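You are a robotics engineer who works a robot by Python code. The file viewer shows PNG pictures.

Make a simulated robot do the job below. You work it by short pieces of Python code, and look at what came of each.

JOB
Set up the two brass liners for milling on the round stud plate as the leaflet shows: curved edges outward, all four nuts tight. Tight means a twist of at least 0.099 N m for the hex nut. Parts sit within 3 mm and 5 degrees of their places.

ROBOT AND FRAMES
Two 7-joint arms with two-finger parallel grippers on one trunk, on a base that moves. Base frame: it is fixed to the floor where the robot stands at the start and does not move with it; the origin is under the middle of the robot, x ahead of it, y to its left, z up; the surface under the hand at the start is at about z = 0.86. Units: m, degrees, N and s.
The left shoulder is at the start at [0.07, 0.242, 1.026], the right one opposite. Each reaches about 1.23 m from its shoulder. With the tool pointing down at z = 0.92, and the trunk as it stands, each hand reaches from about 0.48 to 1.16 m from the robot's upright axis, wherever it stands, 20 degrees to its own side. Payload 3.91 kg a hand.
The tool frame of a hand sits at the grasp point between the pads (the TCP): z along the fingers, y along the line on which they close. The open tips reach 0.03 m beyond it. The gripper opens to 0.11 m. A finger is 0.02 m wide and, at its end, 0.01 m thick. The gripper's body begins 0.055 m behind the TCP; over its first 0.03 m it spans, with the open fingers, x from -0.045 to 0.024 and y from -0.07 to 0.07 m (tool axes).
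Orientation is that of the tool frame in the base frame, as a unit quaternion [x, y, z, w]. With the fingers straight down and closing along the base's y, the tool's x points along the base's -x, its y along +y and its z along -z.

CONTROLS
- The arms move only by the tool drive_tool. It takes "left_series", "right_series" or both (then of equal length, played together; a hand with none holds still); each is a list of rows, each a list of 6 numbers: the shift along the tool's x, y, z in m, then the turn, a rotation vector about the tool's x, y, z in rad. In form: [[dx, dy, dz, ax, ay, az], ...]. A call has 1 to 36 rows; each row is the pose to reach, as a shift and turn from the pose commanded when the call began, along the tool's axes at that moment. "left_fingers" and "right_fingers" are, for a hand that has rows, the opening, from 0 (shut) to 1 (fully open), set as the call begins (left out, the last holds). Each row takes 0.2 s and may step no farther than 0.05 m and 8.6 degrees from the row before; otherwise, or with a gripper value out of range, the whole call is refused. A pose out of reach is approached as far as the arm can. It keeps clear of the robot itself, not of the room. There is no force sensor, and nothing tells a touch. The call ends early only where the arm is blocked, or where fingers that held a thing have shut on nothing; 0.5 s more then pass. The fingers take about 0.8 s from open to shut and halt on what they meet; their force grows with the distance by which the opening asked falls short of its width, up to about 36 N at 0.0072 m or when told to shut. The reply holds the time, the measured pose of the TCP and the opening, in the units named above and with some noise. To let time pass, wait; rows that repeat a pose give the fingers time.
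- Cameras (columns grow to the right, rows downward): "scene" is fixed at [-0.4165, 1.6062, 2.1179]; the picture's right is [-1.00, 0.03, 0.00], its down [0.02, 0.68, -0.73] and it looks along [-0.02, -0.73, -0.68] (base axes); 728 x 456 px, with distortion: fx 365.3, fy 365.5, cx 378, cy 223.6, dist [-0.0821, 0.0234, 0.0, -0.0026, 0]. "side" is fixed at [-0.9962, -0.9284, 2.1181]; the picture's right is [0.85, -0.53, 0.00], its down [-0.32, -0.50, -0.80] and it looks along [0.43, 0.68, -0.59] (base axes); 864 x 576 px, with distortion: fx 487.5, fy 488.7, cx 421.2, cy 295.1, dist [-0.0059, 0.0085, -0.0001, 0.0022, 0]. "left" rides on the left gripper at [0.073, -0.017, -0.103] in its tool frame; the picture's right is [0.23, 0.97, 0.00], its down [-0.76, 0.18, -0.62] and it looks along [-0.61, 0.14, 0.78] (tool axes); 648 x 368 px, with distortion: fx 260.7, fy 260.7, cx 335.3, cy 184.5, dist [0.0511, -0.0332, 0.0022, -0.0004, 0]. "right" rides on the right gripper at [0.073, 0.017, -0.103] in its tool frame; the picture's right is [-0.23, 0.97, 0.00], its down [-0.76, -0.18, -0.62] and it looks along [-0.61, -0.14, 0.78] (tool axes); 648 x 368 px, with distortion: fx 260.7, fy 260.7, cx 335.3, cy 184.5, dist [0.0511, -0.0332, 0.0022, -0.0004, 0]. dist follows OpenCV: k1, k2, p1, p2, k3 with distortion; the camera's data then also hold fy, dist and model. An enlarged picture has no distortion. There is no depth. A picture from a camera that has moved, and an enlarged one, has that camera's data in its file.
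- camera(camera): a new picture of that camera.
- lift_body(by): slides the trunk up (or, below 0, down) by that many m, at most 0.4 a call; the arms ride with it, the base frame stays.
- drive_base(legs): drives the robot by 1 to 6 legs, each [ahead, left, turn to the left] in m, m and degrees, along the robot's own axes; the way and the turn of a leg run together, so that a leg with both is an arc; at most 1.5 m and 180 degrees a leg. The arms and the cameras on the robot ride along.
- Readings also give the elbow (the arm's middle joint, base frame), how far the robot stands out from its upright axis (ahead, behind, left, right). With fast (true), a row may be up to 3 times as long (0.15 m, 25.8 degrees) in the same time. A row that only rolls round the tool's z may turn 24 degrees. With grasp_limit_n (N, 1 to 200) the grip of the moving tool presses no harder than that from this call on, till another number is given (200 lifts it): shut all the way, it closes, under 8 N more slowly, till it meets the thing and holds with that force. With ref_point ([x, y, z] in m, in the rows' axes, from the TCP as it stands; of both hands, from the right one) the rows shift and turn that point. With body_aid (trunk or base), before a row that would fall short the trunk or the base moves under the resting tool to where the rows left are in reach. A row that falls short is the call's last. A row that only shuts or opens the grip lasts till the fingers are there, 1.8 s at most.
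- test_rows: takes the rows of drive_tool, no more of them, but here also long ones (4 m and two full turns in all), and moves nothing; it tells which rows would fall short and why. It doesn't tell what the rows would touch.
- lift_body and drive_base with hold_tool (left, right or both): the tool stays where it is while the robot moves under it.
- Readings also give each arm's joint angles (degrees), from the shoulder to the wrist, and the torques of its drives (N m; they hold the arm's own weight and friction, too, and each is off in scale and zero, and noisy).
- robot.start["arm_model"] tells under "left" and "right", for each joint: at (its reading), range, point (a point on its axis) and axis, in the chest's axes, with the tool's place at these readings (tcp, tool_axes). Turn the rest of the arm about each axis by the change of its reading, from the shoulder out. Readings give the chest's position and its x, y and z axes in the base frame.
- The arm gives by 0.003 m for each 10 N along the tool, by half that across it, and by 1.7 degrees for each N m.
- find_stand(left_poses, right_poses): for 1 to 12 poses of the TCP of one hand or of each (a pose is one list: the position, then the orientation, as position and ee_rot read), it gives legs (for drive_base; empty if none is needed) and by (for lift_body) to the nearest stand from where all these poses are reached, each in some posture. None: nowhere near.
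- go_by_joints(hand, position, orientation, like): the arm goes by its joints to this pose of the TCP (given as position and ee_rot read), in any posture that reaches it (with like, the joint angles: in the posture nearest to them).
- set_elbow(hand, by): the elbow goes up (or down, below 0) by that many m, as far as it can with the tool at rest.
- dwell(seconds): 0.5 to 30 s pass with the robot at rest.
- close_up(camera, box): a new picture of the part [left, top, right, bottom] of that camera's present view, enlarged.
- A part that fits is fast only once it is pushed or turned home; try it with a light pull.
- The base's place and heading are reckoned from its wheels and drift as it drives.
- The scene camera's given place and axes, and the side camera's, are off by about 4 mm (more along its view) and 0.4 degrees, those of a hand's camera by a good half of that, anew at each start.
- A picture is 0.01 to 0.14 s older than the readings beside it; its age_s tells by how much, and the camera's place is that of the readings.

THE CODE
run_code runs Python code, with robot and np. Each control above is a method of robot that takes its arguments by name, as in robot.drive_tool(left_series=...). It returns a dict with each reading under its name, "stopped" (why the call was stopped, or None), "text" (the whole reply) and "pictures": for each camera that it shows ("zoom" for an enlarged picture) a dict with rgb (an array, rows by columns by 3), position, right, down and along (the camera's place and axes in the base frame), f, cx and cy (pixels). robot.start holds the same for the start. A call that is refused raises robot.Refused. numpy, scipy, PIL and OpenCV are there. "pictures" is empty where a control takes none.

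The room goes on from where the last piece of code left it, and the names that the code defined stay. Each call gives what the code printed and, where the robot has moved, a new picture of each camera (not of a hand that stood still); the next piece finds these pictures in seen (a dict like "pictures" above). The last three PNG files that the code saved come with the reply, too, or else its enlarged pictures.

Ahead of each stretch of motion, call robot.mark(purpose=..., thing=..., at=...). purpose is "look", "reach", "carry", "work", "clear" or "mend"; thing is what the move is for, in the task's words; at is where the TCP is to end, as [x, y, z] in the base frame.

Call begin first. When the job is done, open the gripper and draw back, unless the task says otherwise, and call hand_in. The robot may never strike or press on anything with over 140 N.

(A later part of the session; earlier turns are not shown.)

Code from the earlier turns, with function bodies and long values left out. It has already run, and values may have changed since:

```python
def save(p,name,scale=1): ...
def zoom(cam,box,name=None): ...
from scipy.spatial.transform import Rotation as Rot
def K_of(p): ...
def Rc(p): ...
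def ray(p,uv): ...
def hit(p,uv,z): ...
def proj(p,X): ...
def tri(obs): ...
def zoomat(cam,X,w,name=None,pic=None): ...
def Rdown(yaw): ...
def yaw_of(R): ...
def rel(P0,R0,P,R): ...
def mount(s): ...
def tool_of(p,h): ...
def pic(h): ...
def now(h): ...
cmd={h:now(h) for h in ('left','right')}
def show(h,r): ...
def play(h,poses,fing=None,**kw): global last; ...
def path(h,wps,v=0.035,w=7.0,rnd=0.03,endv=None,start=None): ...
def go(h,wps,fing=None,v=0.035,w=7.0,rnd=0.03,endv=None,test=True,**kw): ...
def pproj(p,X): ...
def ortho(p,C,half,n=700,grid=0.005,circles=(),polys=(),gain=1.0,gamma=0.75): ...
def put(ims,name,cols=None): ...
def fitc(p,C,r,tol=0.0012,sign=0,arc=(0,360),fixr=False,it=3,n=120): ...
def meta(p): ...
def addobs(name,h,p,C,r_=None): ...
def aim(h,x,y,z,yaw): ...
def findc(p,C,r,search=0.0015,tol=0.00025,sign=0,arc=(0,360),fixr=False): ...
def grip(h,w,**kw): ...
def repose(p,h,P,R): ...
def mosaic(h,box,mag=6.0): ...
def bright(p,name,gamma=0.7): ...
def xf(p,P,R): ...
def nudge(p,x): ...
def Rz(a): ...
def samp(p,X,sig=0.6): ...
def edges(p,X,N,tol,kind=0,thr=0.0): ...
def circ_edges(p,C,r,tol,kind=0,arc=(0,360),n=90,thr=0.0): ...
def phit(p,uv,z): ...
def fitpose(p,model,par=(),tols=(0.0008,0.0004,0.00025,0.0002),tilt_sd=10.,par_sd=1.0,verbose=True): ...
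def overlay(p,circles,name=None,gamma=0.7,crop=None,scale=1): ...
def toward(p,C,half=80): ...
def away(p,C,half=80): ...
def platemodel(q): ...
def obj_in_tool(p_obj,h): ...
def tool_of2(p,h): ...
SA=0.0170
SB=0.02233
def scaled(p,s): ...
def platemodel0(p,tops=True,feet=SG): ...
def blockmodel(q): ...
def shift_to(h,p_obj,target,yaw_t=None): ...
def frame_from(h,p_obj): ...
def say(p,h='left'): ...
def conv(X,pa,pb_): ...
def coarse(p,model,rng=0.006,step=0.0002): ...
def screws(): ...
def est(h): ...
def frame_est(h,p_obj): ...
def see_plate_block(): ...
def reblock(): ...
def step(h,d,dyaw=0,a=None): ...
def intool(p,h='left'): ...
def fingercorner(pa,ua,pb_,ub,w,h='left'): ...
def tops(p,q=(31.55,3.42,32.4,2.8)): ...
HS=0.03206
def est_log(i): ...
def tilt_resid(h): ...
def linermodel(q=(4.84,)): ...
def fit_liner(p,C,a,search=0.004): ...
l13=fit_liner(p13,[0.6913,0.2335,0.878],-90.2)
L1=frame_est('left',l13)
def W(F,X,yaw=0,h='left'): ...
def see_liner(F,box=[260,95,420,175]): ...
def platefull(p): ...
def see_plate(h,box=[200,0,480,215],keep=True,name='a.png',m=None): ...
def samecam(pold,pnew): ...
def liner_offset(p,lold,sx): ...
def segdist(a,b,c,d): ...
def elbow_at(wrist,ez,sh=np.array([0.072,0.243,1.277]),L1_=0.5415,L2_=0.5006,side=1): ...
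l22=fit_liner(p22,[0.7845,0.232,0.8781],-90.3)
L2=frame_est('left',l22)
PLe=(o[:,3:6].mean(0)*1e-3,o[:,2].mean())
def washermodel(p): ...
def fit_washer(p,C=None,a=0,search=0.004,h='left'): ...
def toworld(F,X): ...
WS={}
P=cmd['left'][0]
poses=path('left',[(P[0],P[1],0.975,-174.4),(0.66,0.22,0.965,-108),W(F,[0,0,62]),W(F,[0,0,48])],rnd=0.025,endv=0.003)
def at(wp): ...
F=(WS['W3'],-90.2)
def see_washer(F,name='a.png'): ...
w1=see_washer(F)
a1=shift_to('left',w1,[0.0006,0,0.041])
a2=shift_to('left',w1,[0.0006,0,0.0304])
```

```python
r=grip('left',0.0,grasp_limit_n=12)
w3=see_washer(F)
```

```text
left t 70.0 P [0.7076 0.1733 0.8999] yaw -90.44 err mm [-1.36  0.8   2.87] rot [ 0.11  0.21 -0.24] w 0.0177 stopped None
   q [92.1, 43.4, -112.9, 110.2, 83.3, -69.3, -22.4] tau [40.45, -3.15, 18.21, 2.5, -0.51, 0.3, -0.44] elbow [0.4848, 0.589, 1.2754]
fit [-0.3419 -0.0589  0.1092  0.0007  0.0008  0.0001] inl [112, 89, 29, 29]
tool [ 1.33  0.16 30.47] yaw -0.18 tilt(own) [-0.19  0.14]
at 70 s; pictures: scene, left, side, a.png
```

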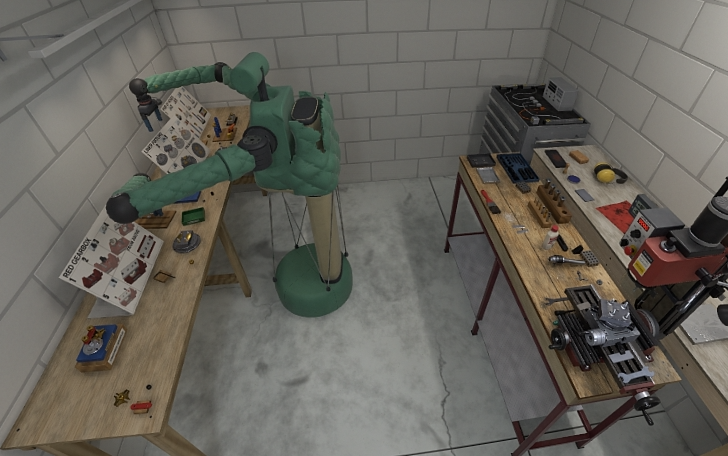

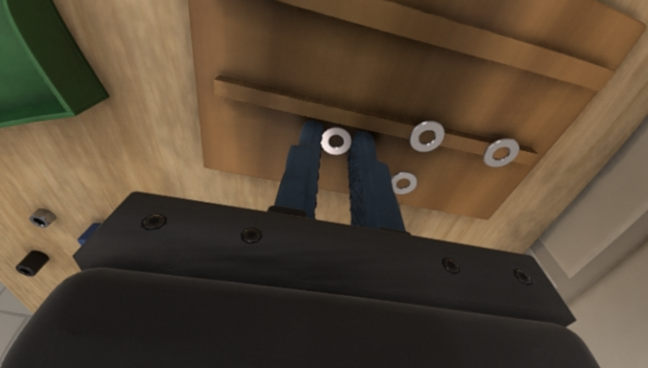

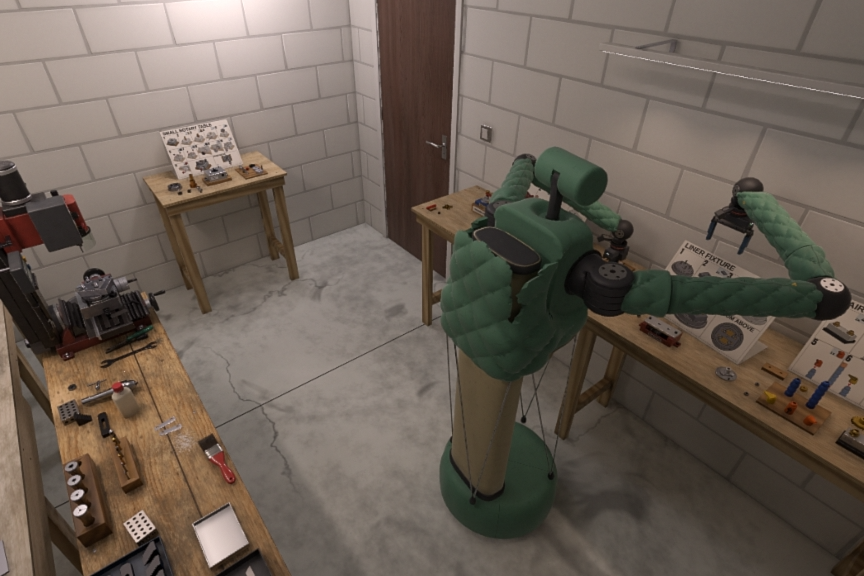

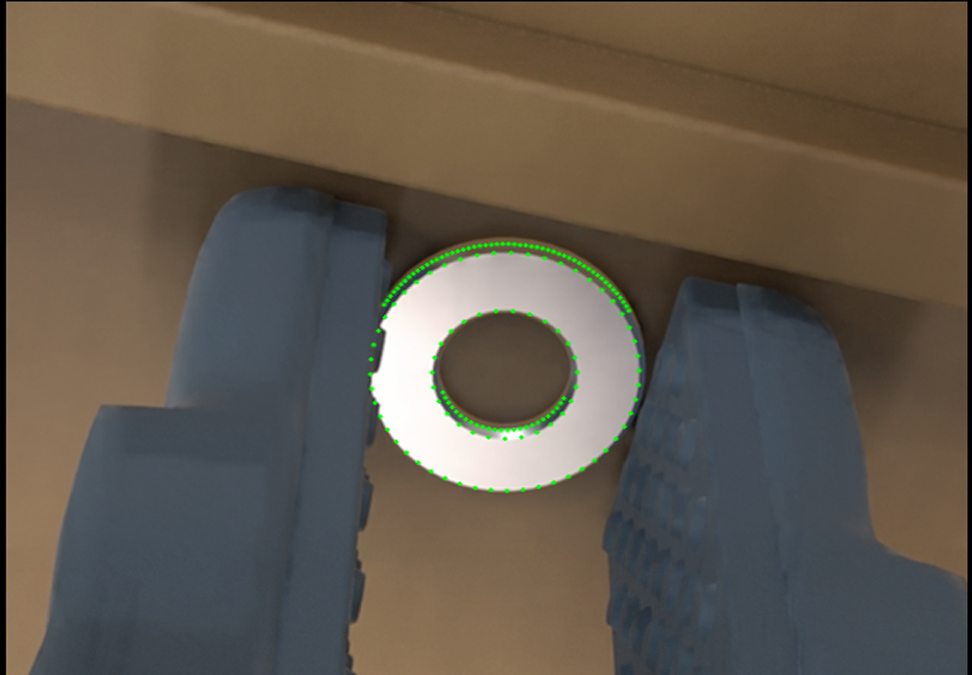

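```python
def stud(s): return np.array([s[0]*SA,s[1]*SB,HS])
def over(q,s,yaw,zb,th,h='left'):
    """waypoint with the held part (top frame q, thickness th mm) zb mm above stud s"""
    T=tool_of2(q,h)[0]*1e3; T=Rz(yaw-yaw_of(tool_of2(q,h)[1])).apply(T)
    return W(PLe,stud(s)*1e3+T+[0,0,zb+th],yaw,h)
def washer_offset(p,wold,s):
    q=samecam(wold,p); md=washermodel(q)
    q,_=fitpose(coarse(q,md,0.001,0.0001),lambda _:md,tols=(0.00025,0.0002,0.00015),tilt_sd=1.0); say(q)
    d=1e3*(conv([0,0,-0.002],q,p)-stud(s)); print('offset',d); return q,d
s=(-1,1)
robot.mark(purpose='carry',thing='first washer',at=at(over(w3,s,-90,-9.5,2)))
P=cmd['left'][0]
r=go('left',[(P[0],P[1],0.955,-90.2),(0.60,0.285,0.975,-87.5),over(w3,s,-90,28,2),over(w3,s,-90,4.5,2)],rnd=0.025,endv=0.002)
p29=see_plate('left'); w4,d=washer_offset(p29,w3,s)
```

```text
left t 73.9 P [0.4712 0.3931 0.9487] yaw -84.58 err mm [-0.03 -0.81  1.62] rot [-0.06 -0.08 -0.05] w 0.0177 stopped None
   q [95.0, 83.1, -115.4, 138.2, 74.4, -75.9, -27.6] tau [16.44, -5.17, 15.34, 5.43, -0.46, 0.51, -0.39] elbow [0.1698, 0.7761, 1.27]
fit [ 0.2729 -0.1678 -0.2878  0.0291  0.035   0.004 ] inl [60, 133, 60, 1, 60, 9, 27, 34, 4, 1, 2, 8, 11, 26]
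tool [-15.84  20.08  68.73] yaw -90.04 tilt(own) [ 0. -0.]
fit [-0.3943  0.0606  0.418   0.209   0.2373  0.0002] inl [91, 86, 15, 37]
tool [ 1.27  0.01 30.88] yaw -0.18 tilt(own) [0.02 0.37]
offset [ 1.1336 -1.1995  3.7774]
at 74 s; pictures: scene, left, side, a.png
```

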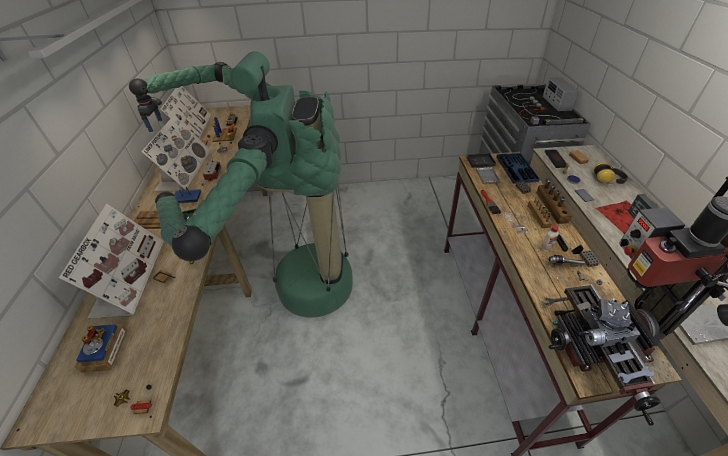

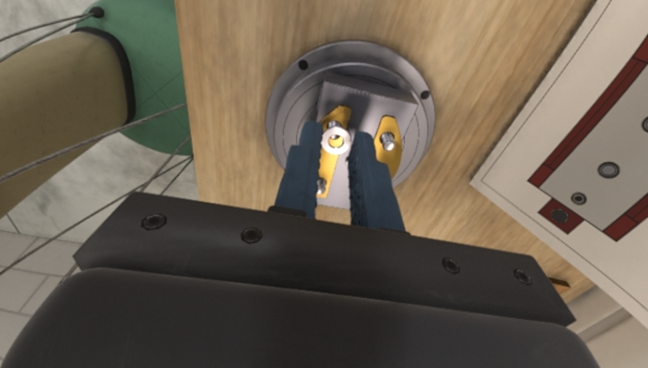

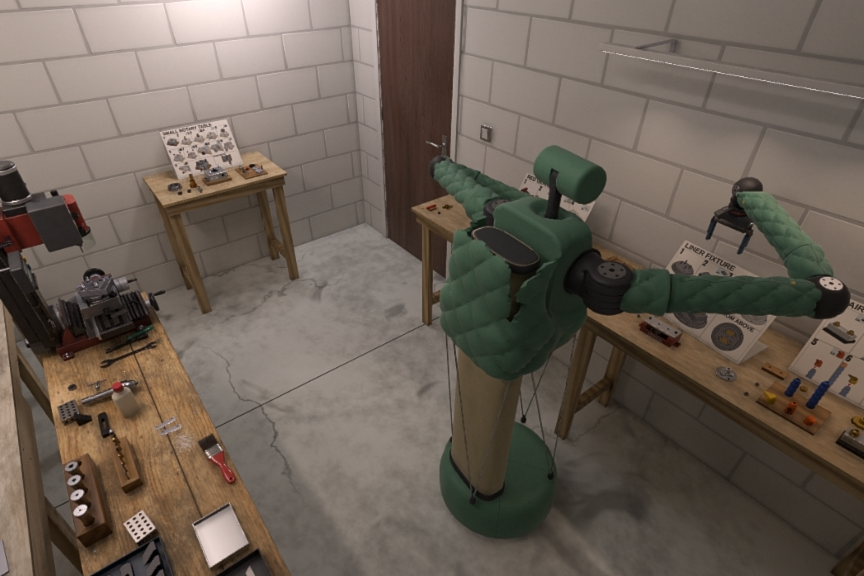

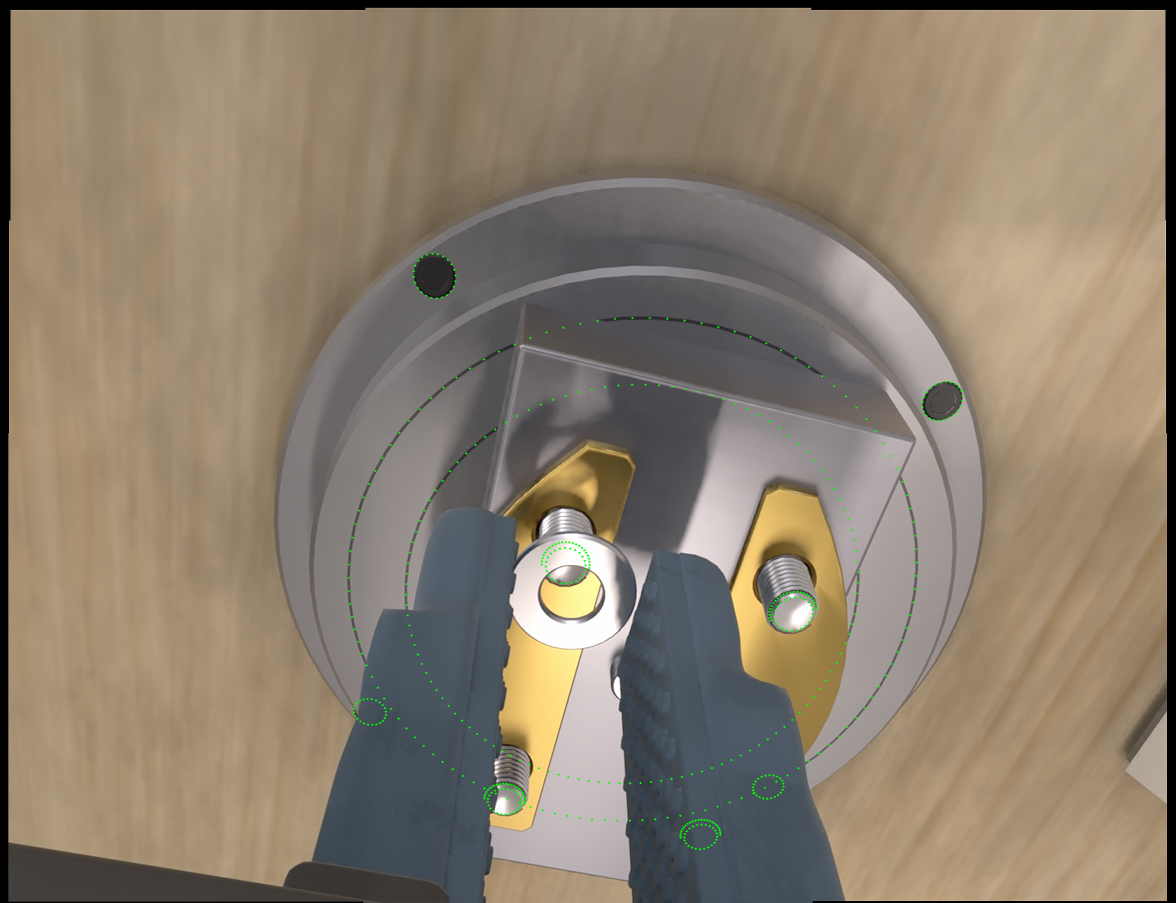

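```python
def washer_offset(p,w0,s):
    q=samecam(w0,p); md=washermodel(q)
    q,_=fitpose(coarse(q,md,0.001,0.0001),lambda _:md,tols=(0.00025,0.0002,0.00015),tilt_sd=2.0,verbose=False)
    sl=phit(samecam(w0,p),pproj(q,np.zeros(3)),0)*1e3; tl=Rot.from_matrix(Rc(q)@Rc(w0).T).as_rotvec(degrees=True)
    d=1e3*(conv([0,0,-0.002],w0,p)-stud(s)); print('offset',d,'slip in hand',sl[:2],'tilt',tl[:2]); return d
d=washer_offset(p29,w3,s)
r=go('left',[step('left',[-d[0]*0.85,-d[1]*0.85,-1.5]),step('left',[-d[0]*0.85,-d[1]*0.85,-d[2]+0.3])],v=0.002,rnd=0.001)
p30=see_plate('left'); d=washer_offset(p30,w3,s)
```

```text
offset [ 1.1011 -0.9942  4.1929] slip in hand [-0.0312 -0.014 ] tilt [0.2276 0.2563]
left t 74.9 P [0.4699 0.3949 0.945 ] yaw -84.65 err mm [-0.3   0.2   1.78] rot [ 0.04 -0.09 -0.12] w 0.0177 stopped None
   q [94.6, 83.2, -115.5, 138.1, 73.9, -75.5, -27.6] tau [16.47, -5.07, 15.34, 5.66, -0.55, 0.47, -0.44] elbow [0.1683, 0.7753, 1.2709]
fit [ 0.1917  0.0254  0.4171 -0.0811  0.012   0.0263] inl [60, 129, 60, 0, 60, 5, 29, 36, 5, 5, 8, 34, 16, 29]
tool [-16.81  21.12  65.02] yaw -90.05 tilt(own) [ 0.03 -0.06]
offset [0.1473 0.012  0.4865] slip in hand [-0.027  -0.0088] tilt [0.3463 0.0156]
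at 75 s; pictures: scene, left, side, a.png
```

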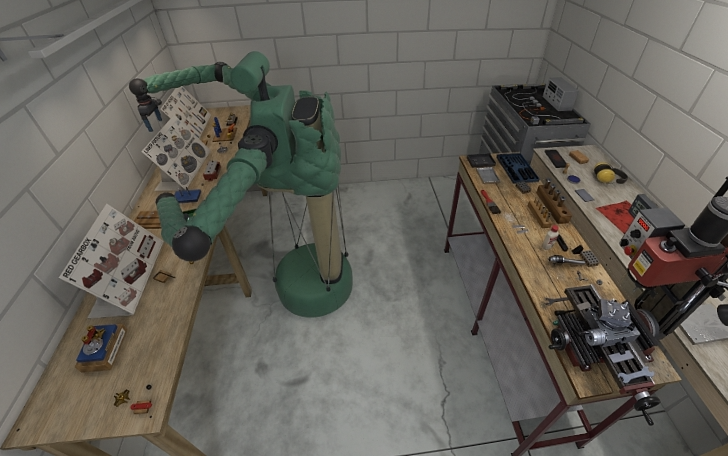

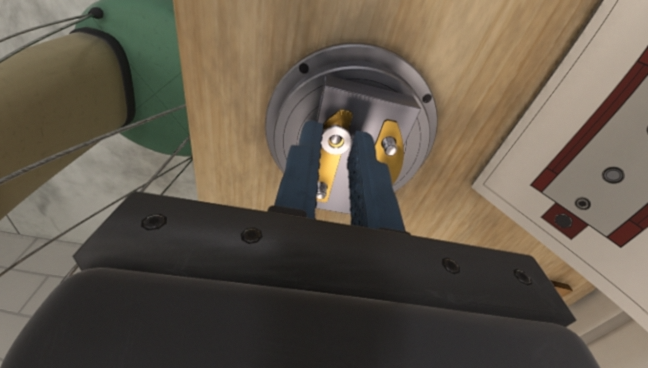

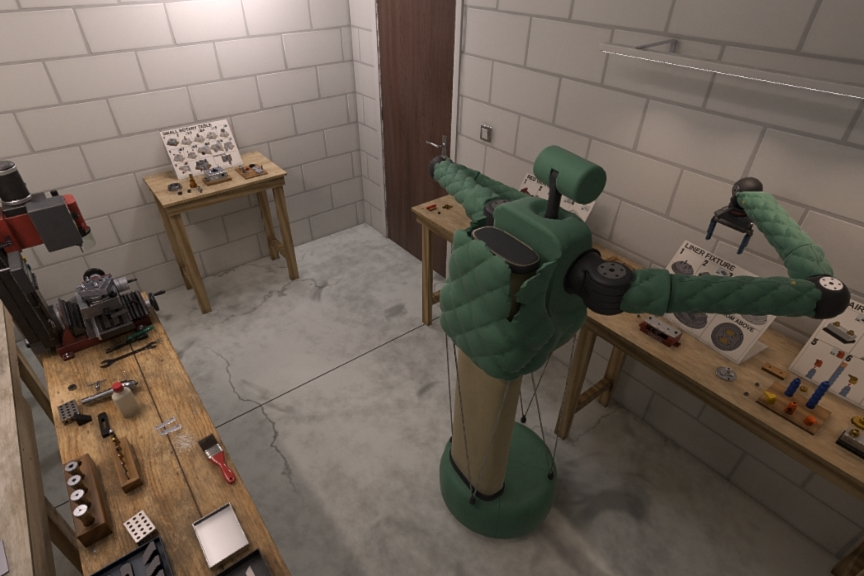

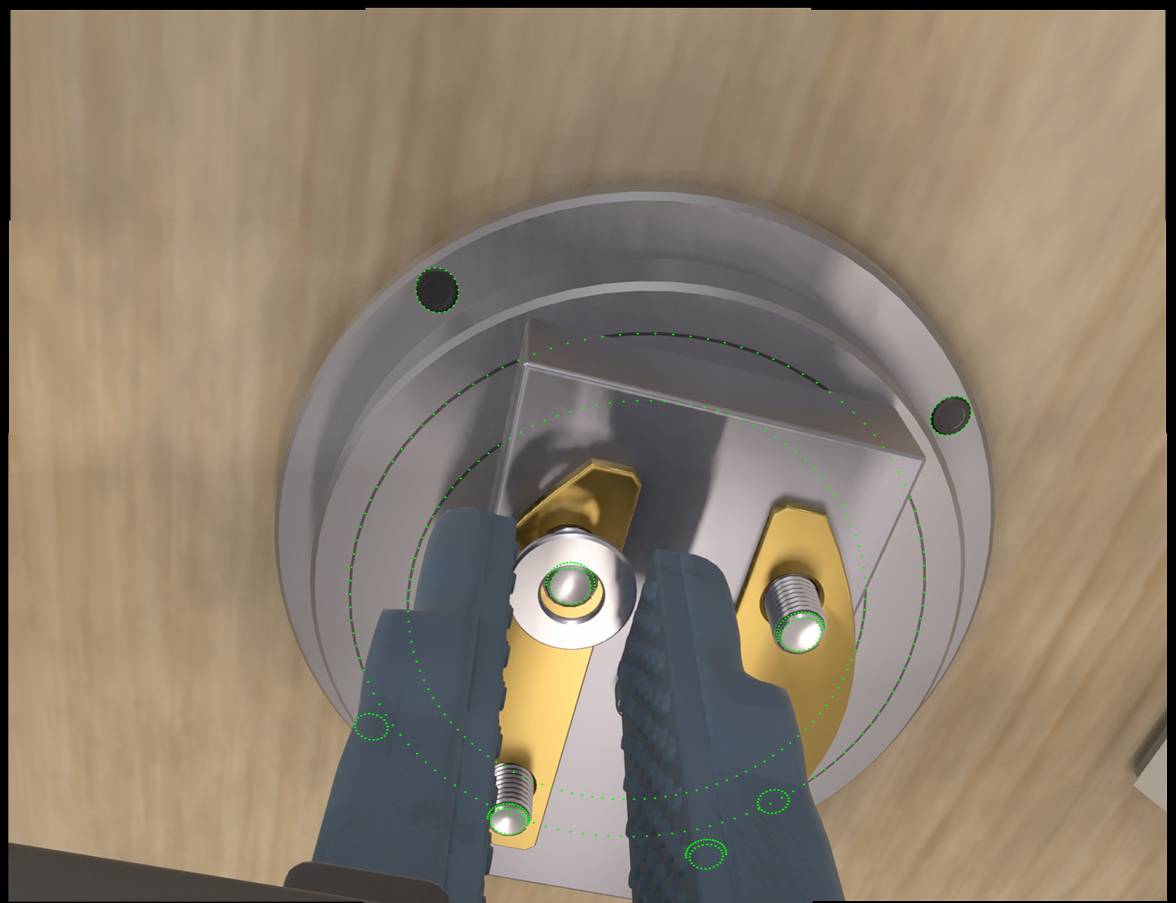

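```python
r=go('left',[step('left',[-0.1,-0.1,-9.2-d[2]])],v=0.0025,endv=0.002)
p31=see_plate('left'); d=washer_offset(p31,w3,s)
```

```text
left t 76.1 P [0.4695 0.3931 0.936 ] yaw -84.61 err mm [-0.57 -1.52  2.52] rot [ 0.08 -0.31 -0.08] w 0.0177 stopped None
   q [93.7, 82.9, -115.9, 138.0, 72.6, -74.7, -27.1] tau [14.42, -3.38, 13.3, 7.53, 0.23, 0.4, -0.42] elbow [0.1695, 0.7757, 1.2699]
fit [0.0136 0.1862 0.2815 0.0264 0.0605 0.0048] inl [42, 128, 60, 0, 60, 4, 28, 35, 5, 9, 16, 31, 11, 32]
tool [-17.63  20.69  56.11] yaw -90.01 tilt(own) [0.26 0.04]
offset [-0.5451 -0.3544 -8.4179] slip in hand [-0.2179  0.0116] tilt [-0.5231 -0.9298]
at 76 s; pictures: scene, left, side, a.png
```

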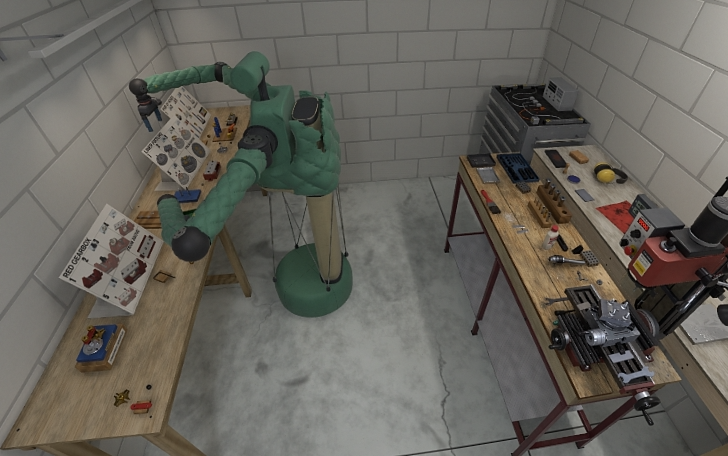

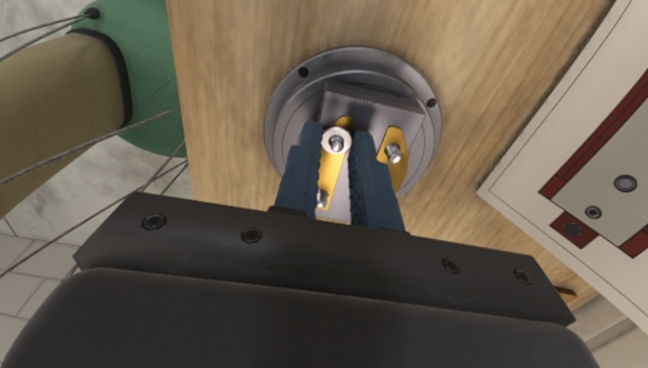

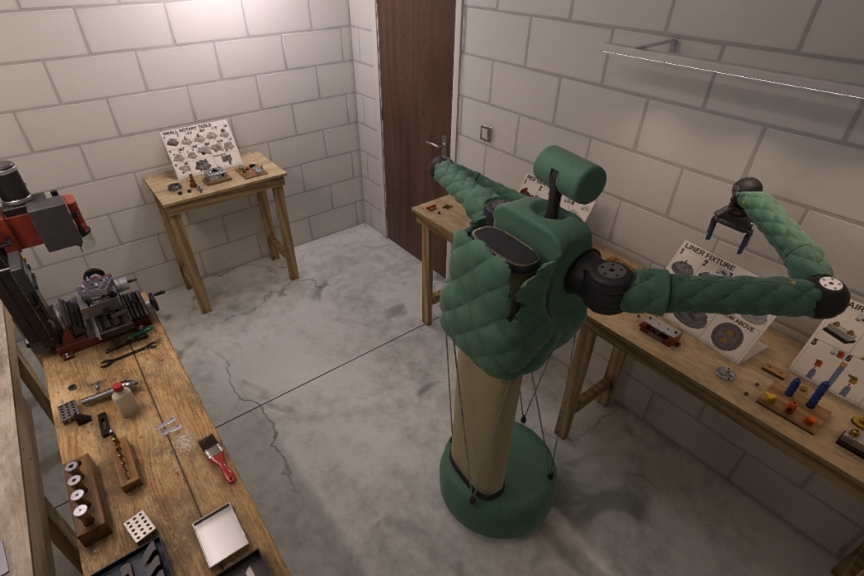

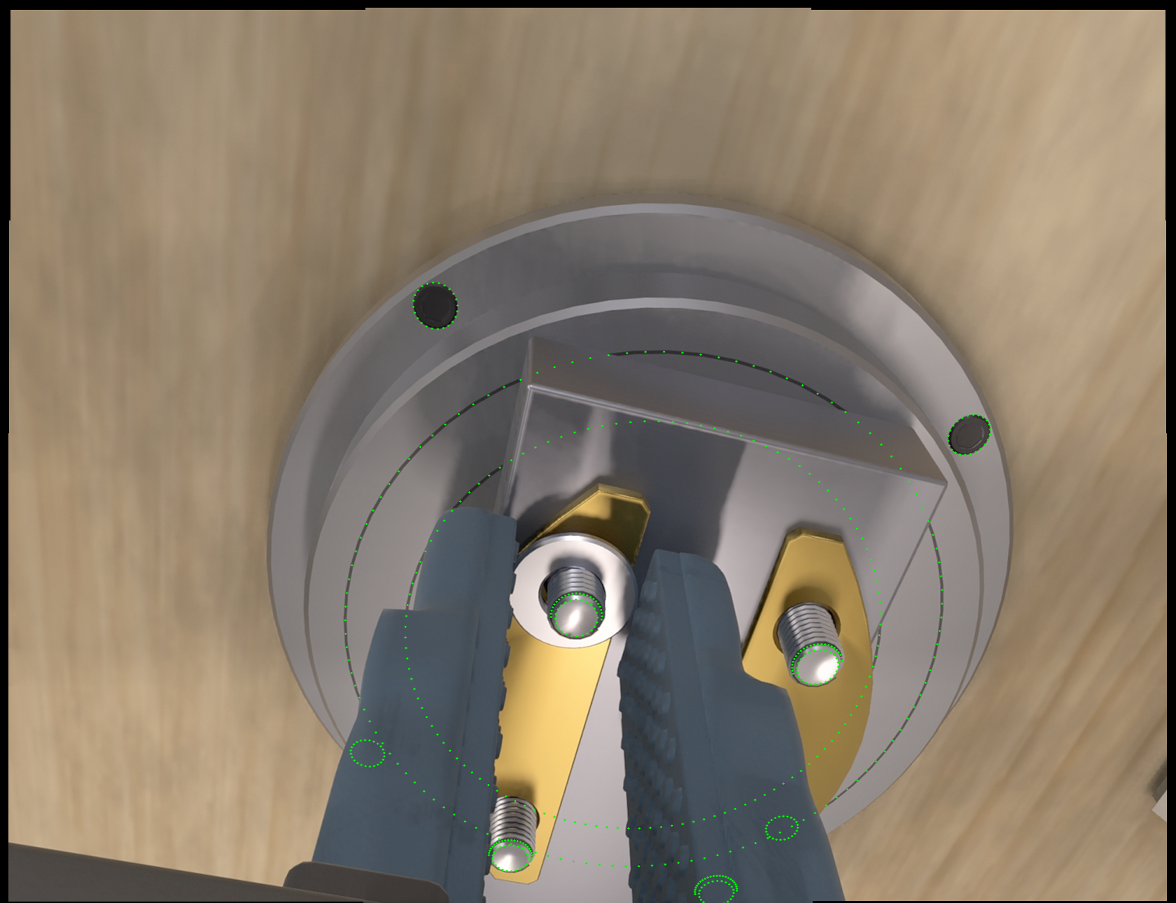

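```python
def letgo(h,thing,w,up=0.025):
    P,R=cmd[h]; robot.mark(purpose='clear',thing=thing,at=at(P+[0,0,up]))
    return play(h,[(P,R)]+path(h,[(P[0],P[1],P[2]+up,yaw_of(R))],endv=0.012),w)
r=letgo('left','first washer',0.027)
p32=see_plate('left',name='b.png')
def check_washer(p,s):
    q=fit_washer(p,np.r_[stud(s)[:2],0.024],0,0.001); print('washer top at',conv([0,0,0],q,p)*1e3)
check_washer(p32,s)
F=((WS['W4']+WS['W4b'])/2,-90.2)
robot.mark(purpose='reach',thing='second washer',at=at(W(F,[0,0,30.3])))
r=go('left',[(0.50,0.37,0.972,-85.5),(0.72,0.19,0.965,-89.5),W(F,[0,0,62]),W(F,[0,0,42])],rnd=0.025,endv=0.003)
w1=see_washer(F)
```

```text
left t 77.3 P [0.4687 0.3947 0.9614] yaw -84.55 err mm [-1.36  0.08  2.9 ] rot [ 0.01 -0.04 -0.01] w 0.0265 stopped None
   q [95.1, 84.0, -113.7, 138.9, 75.6, -77.3, -28.0] tau [16.2, -5.74, 15.68, 5.05, -0.38, 0.39, -0.43] elbow [0.163, 0.7767, 1.2724]
fit [-0.1836  0.0571  0.1116 -0.0224  0.085  -0.0386] inl [48, 123, 60, 0, 60, 0, 29, 39, 3, 2, 28, 31, 20, 34]
tool [-18.75  21.84  81.77] yaw -89.98 tilt(own) [ 0.02 -0.03]
fit [-0.1554 -0.161  -0.3379  0.0002 -0.0006  0.    ] inl [120, 62, 10, 40]
tool [-1.4  -0.75 57.44] yaw -89.98 tilt(own) [ 0.02 -0.03]
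washer top at [-17.3446  22.591   24.3379]
left t 81.2 P [0.7569 0.1542 0.9135] yaw -90.10 err mm [-4.38  0.42  3.03] rot [0.18 0.31 0.1 ] w 0.0265 stopped None
   q [92.5, 39.6, -111.2, 103.5, 86.8, -70.5, -25.8] tau [44.21, -2.91, 19.23, 1.97, -0.56, 0.5, -0.34] elbow [0.5079, 0.5597, 1.2809]
fit [-0.3734 -0.0735  0.8407 -0.0002  0.0004  0.0001] inl [118, 90, 28, 40]
tool [-0.88  0.64 43.73] yaw 0.15 tilt(own) [-0.24  0.25]
at 81 s; pictures: scene, left, side, b.png, a.png
```

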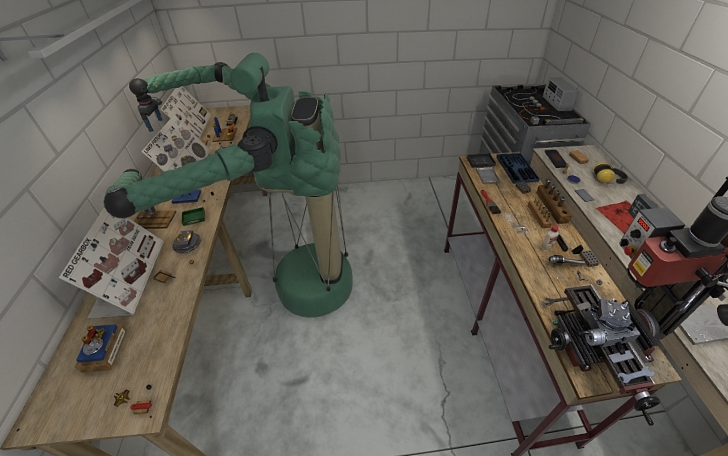

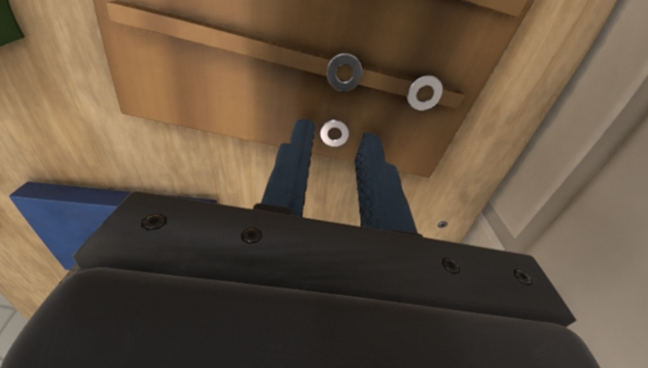

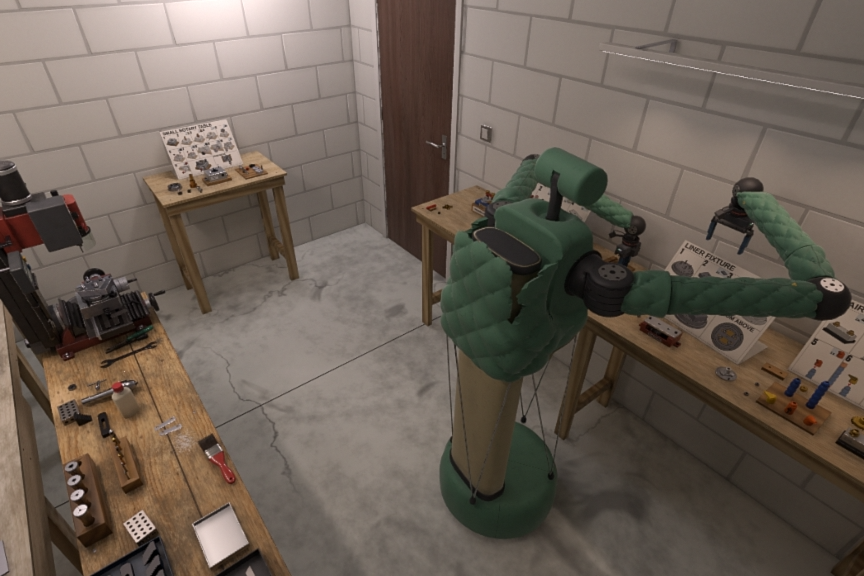

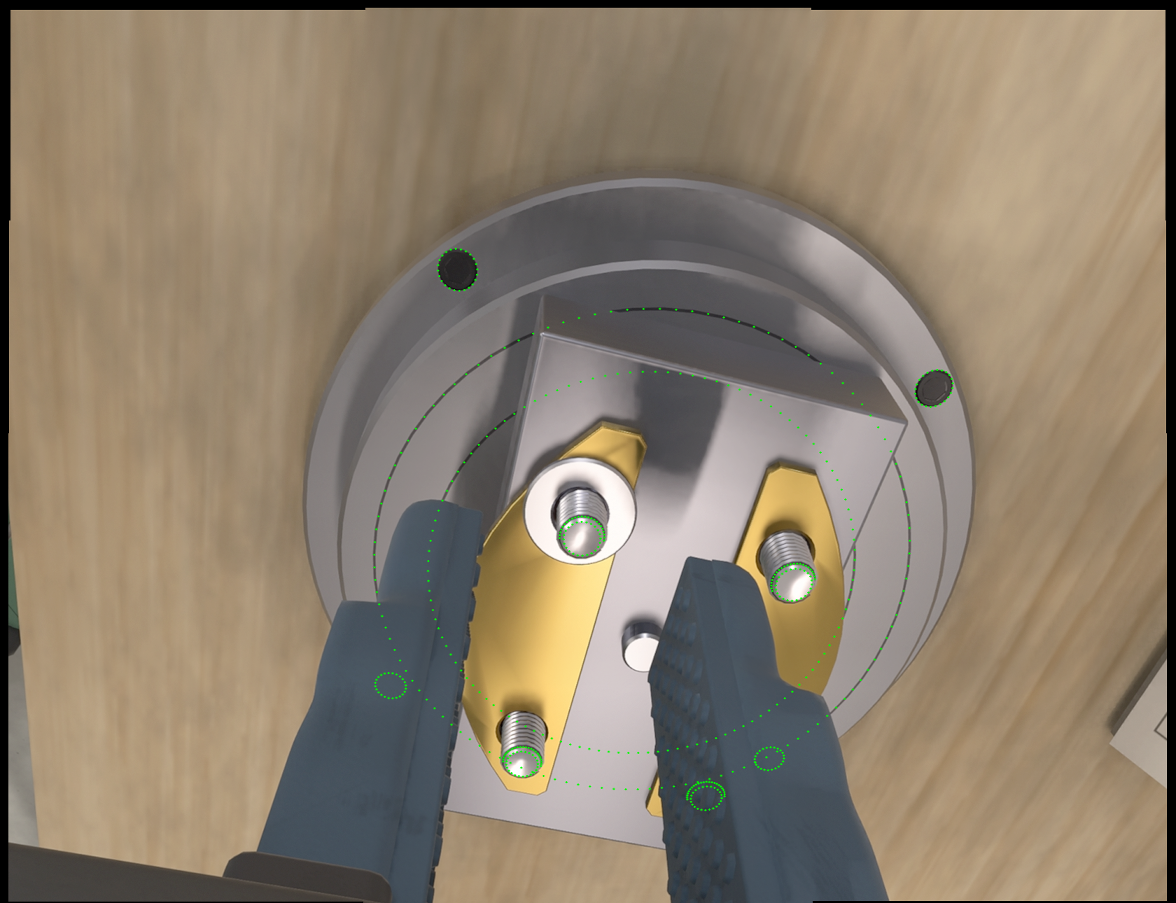

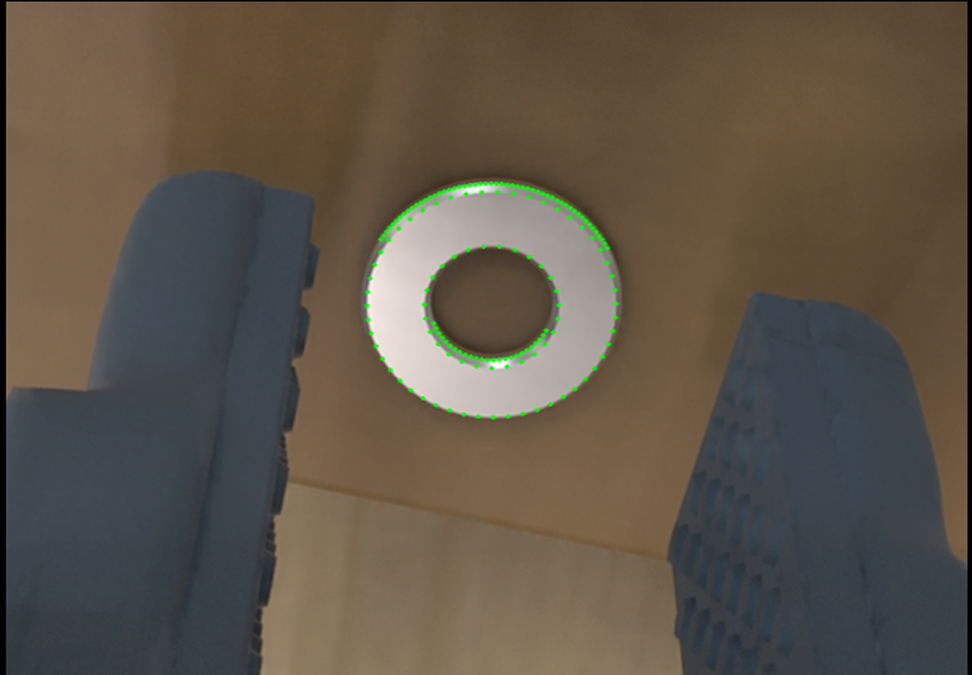

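```python
a1=shift_to('left',w1,[0,0.0003,0.039]); a2=shift_to('left',w1,[0,0.0003,0.0307])
r=go('left',[a1,a2],v=0.006,rnd=0.003,endv=0.0015)
w2=see_washer(F); z=tool_of2(w2,'left')[0][2]*1e3
assert z<30.95,z
r=grip('left',0.0,grasp_limit_n=12)
w3=see_washer(F,'b.png')
assert 0.017<r['left_width']<0.0185
s=(1,1)
robot.mark(purpose='carry',thing='second washer',at=at(over(w3,s,-90,-9.5,2)))
P=cmd['left'][0]
r=go('left',[(P[0],P[1],0.955,-90.2),(0.63,0.28,0.975,-87.5),over(w3,s,-90,28,2),over(w3,s,-90,4.5,2)],rnd=0.025,endv=0.002)
p33=see_plate('left'); d=washer_offset(p33,w3,s)
```

```text
left t 82.1 P [0.759  0.1536 0.9007] yaw -90.11 err mm [-1.96  0.7   3.28] rot [0.18 0.26 0.09] w 0.0263 stopped None
   q [91.5, 39.2, -111.3, 102.8, 86.0, -69.9, -25.9] tau [42.65, -2.25, 18.38, 1.19, -0.76, 0.51, -0.5] elbow [0.5114, 0.561, 1.2703]
fit [ 0.0738  0.125  -0.2244 -0.0005  0.0004 -0.0002] inl [118, 90, 27, 38]
tool [-0.29  1.08 30.58] yaw 0.15 tilt(own) [-0.21  0.17]
left t 83.4 P [0.7593 0.154  0.9007] yaw -90.22 err mm [-1.65  1.11  3.33] rot [ 0.04  0.01 -0.02] w 0.0173 stopped None
   q [92.2, 39.1, -112.2, 103.1, 86.2, -69.2, -25.6] tau [43.03, -3.66, 19.28, 1.92, -0.5, 0.68, -0.42] elbow [0.5094, 0.5559, 1.277]
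fit [ 0.0961  0.1382 -0.3332 -0.001   0.0005  0.0002] inl [104, 90, 29, 33]
tool [-1.17  0.05 30.44] yaw 0.09 tilt(own) [0.03 0.14]
left t 87.5 P [0.504  0.3988 0.9477] yaw -84.63 err mm [-0.69 -0.88  0.61] rot [ 0.03  0.19 -0.1 ] w 0.0173 stopped None
   q [98.1, 80.6, -117.3, 134.5, 76.7, -75.3, -29.2] tau [19.05, -6.34, 16.33, 5.48, -0.48, 0.36, -0.4] elbow [0.1915, 0.772, 1.279]
fit [0.0026 0.0734 0.0393 0.1567 0.0397 0.0092] inl [62, 134, 60, 0, 58, 0, 3, 9, 12, 29, 21, 30, 17, 32]
tool [17.13 22.18 68.27] yaw -90.02 tilt(own) [-0.22  0.19]
offset [-0.0631 -1.3002  3.7612] slip in hand [-0.0381 -0.0019] tilt [-0.3204  0.3952]
at 88 s; pictures: scene, left, side, b.png, a.png
```

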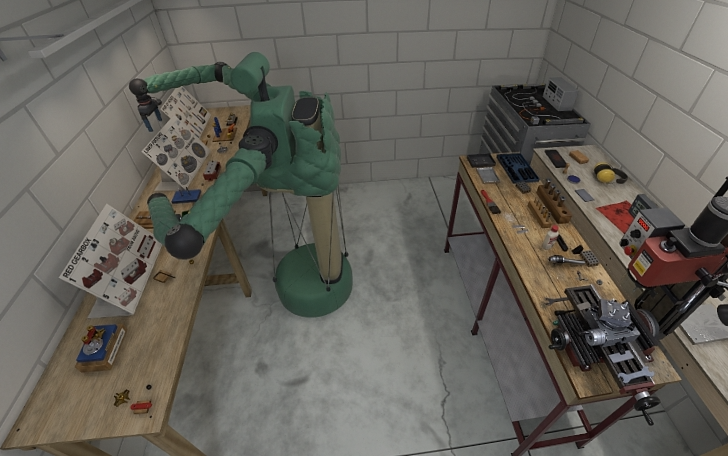

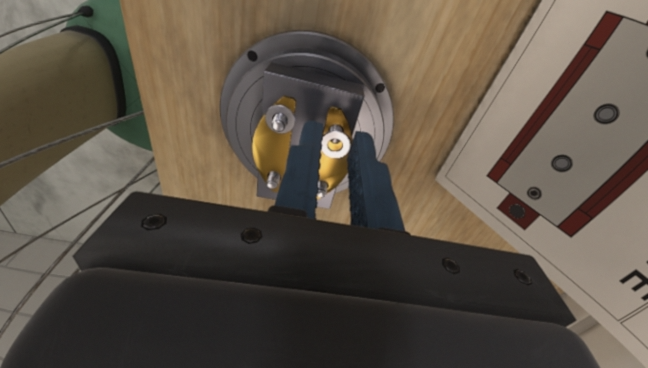

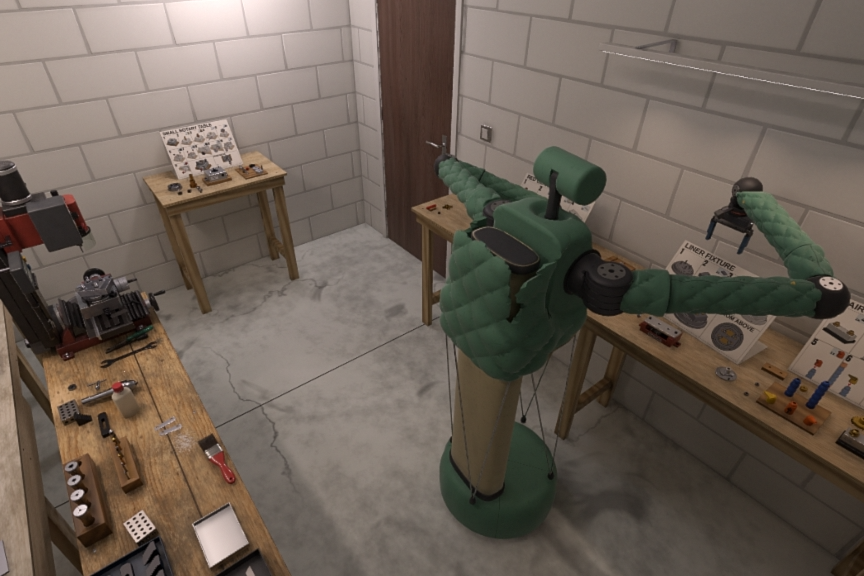

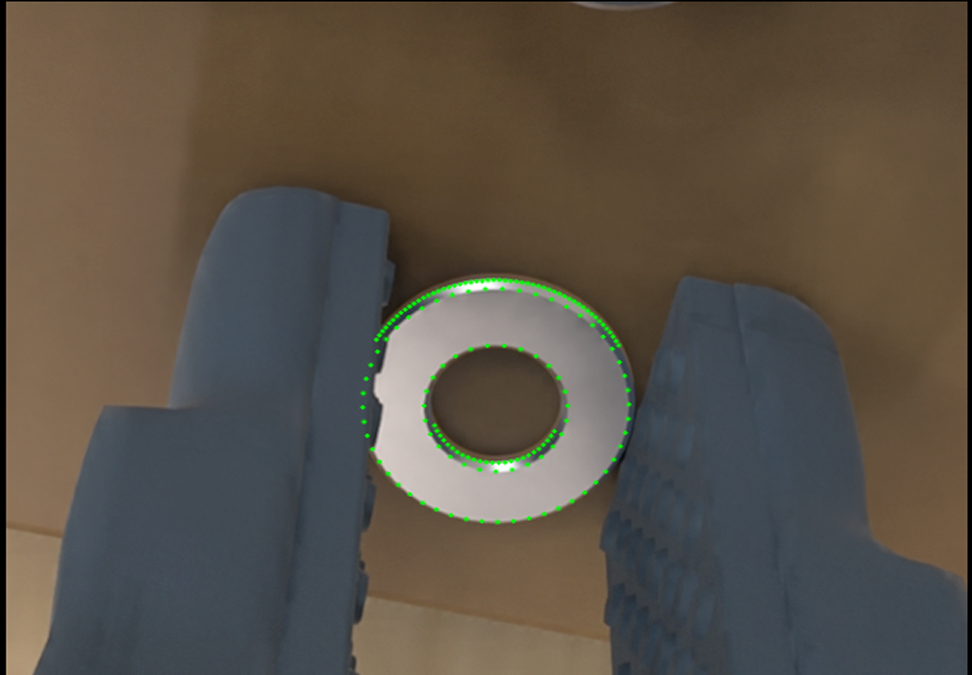

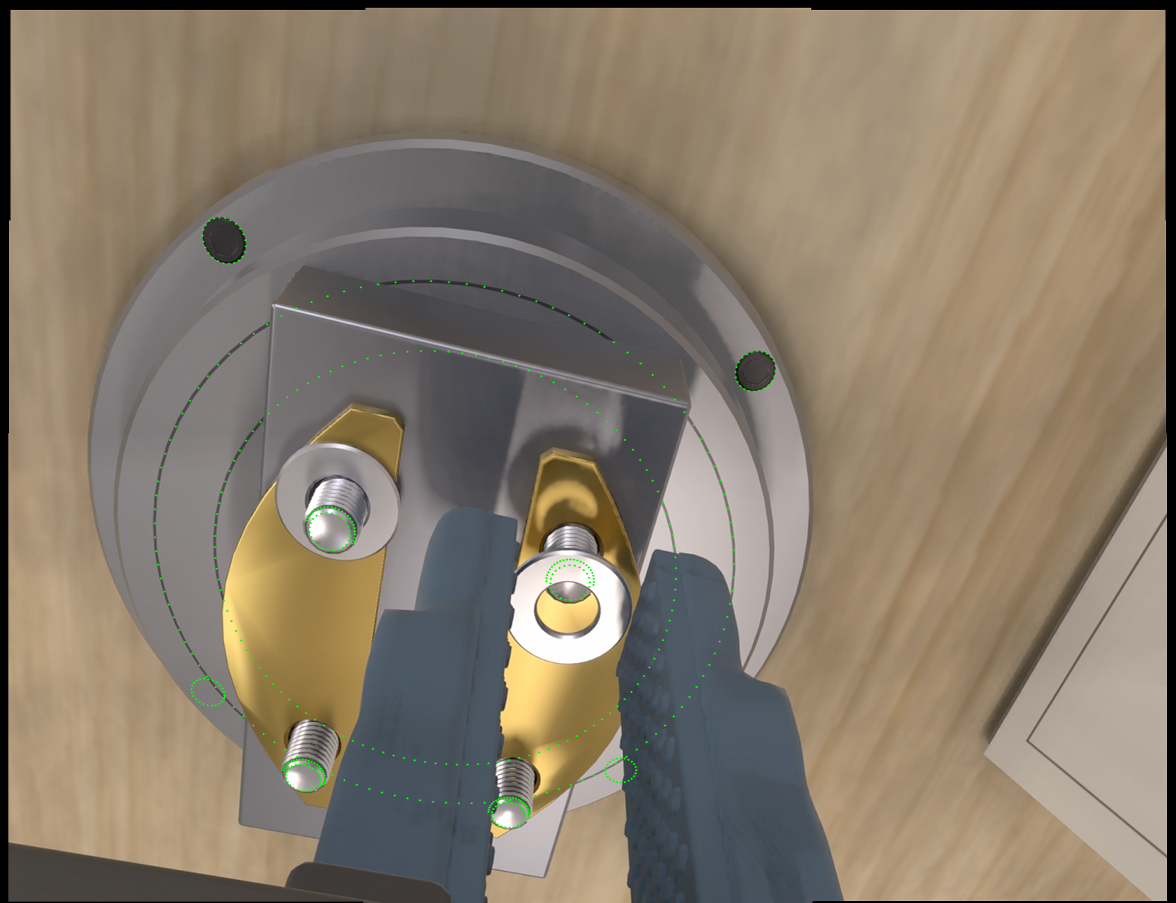

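```python
def thread_washer(w3,s,d,zend=-9.3):
    r=go('left',[step('left',[-d[0]*0.85,-d[1]*0.85,-1.5]),step('left',[-d[0]*0.85,-d[1]*0.85,-d[2]+0.2])],v=0.002,rnd=0.001)
    p=see_plate('left'); d=washer_offset(p,w3,s)
    if np.hypot(*d[:2])>0.6:
        r=go('left',[step('left',[-d[0]*0.8,-d[1]*0.8,-d[2]-0.8])],v=0.001)
        p=see_plate('left'); d=washer_offset(p,w3,s)
    assert np.hypot(*d[:2])<=0.6
    r=go('left',[step('left',[-d[0]*0.8,-d[1]*0.8,-1.5]),step('left',[-d[0]*0.8+0.15,-d[1]*0.8+0.1,zend-d[2]])],v=0.0025,rnd=0.001,endv=0.002)
    p=see_plate('left'); return washer_offset(p,w3,s)
d=thread_washer(w3,s,d)
```

```text
left t 88.4 P [0.5029 0.4006 0.9445] yaw -84.65 err mm [-1.71 -0.16  0.96] rot [ 0.05  0.17 -0.11] w 0.0173 stopped None
   q [97.7, 80.7, -117.5, 134.3, 76.4, -75.0, -29.3] tau [19.81, -6.25, 16.14, 5.48, -0.44, 0.36, -0.36] elbow [0.1888, 0.7717, 1.2788]
fit [ 0.1749 -0.1885 -0.2643  0.1019  0.0453  0.0366] inl [51, 132, 60, 1, 60, 0, 31, 31, 17, 25, 16, 31, 17, 32]
tool [16.74 23.83 64.59] yaw -90.00 tilt(own) [-0.21  0.14]
offset [-0.4438  0.3303  0.0844] slip in hand [-0.0302 -0.0016] tilt [-0.291   0.1543]
left t 89.6 P [0.5048 0.4003 0.9364] yaw -84.50 err mm [-0.4  -0.39  2.28] rot [-0.    0.25  0.03] w 0.0173 stopped None
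   q [96.9, 80.4, -117.7, 133.9, 75.6, -74.3, -29.2] tau [19.58, -5.91, 16.23, 5.7, -0.54, 0.48, -0.38] elbow [0.1934, 0.7673, 1.2761]
fit [-0.0413 -0.2811 -0.3204  0.1702 -0.048  -0.0472] inl [51, 128, 60, 0, 60, 1, 17, 28, 11, 25, 16, 31, 21, 35]
tool [17.32 24.06 55.85] yaw -90.01 tilt(own) [-0.24  0.19]
offset [ 0.1122  0.5841 -8.6499] slip in hand [0.3432 0.0881] tilt [0.6809 0.7373]
at 90 s; pictures: scene, left, side, a.png
```

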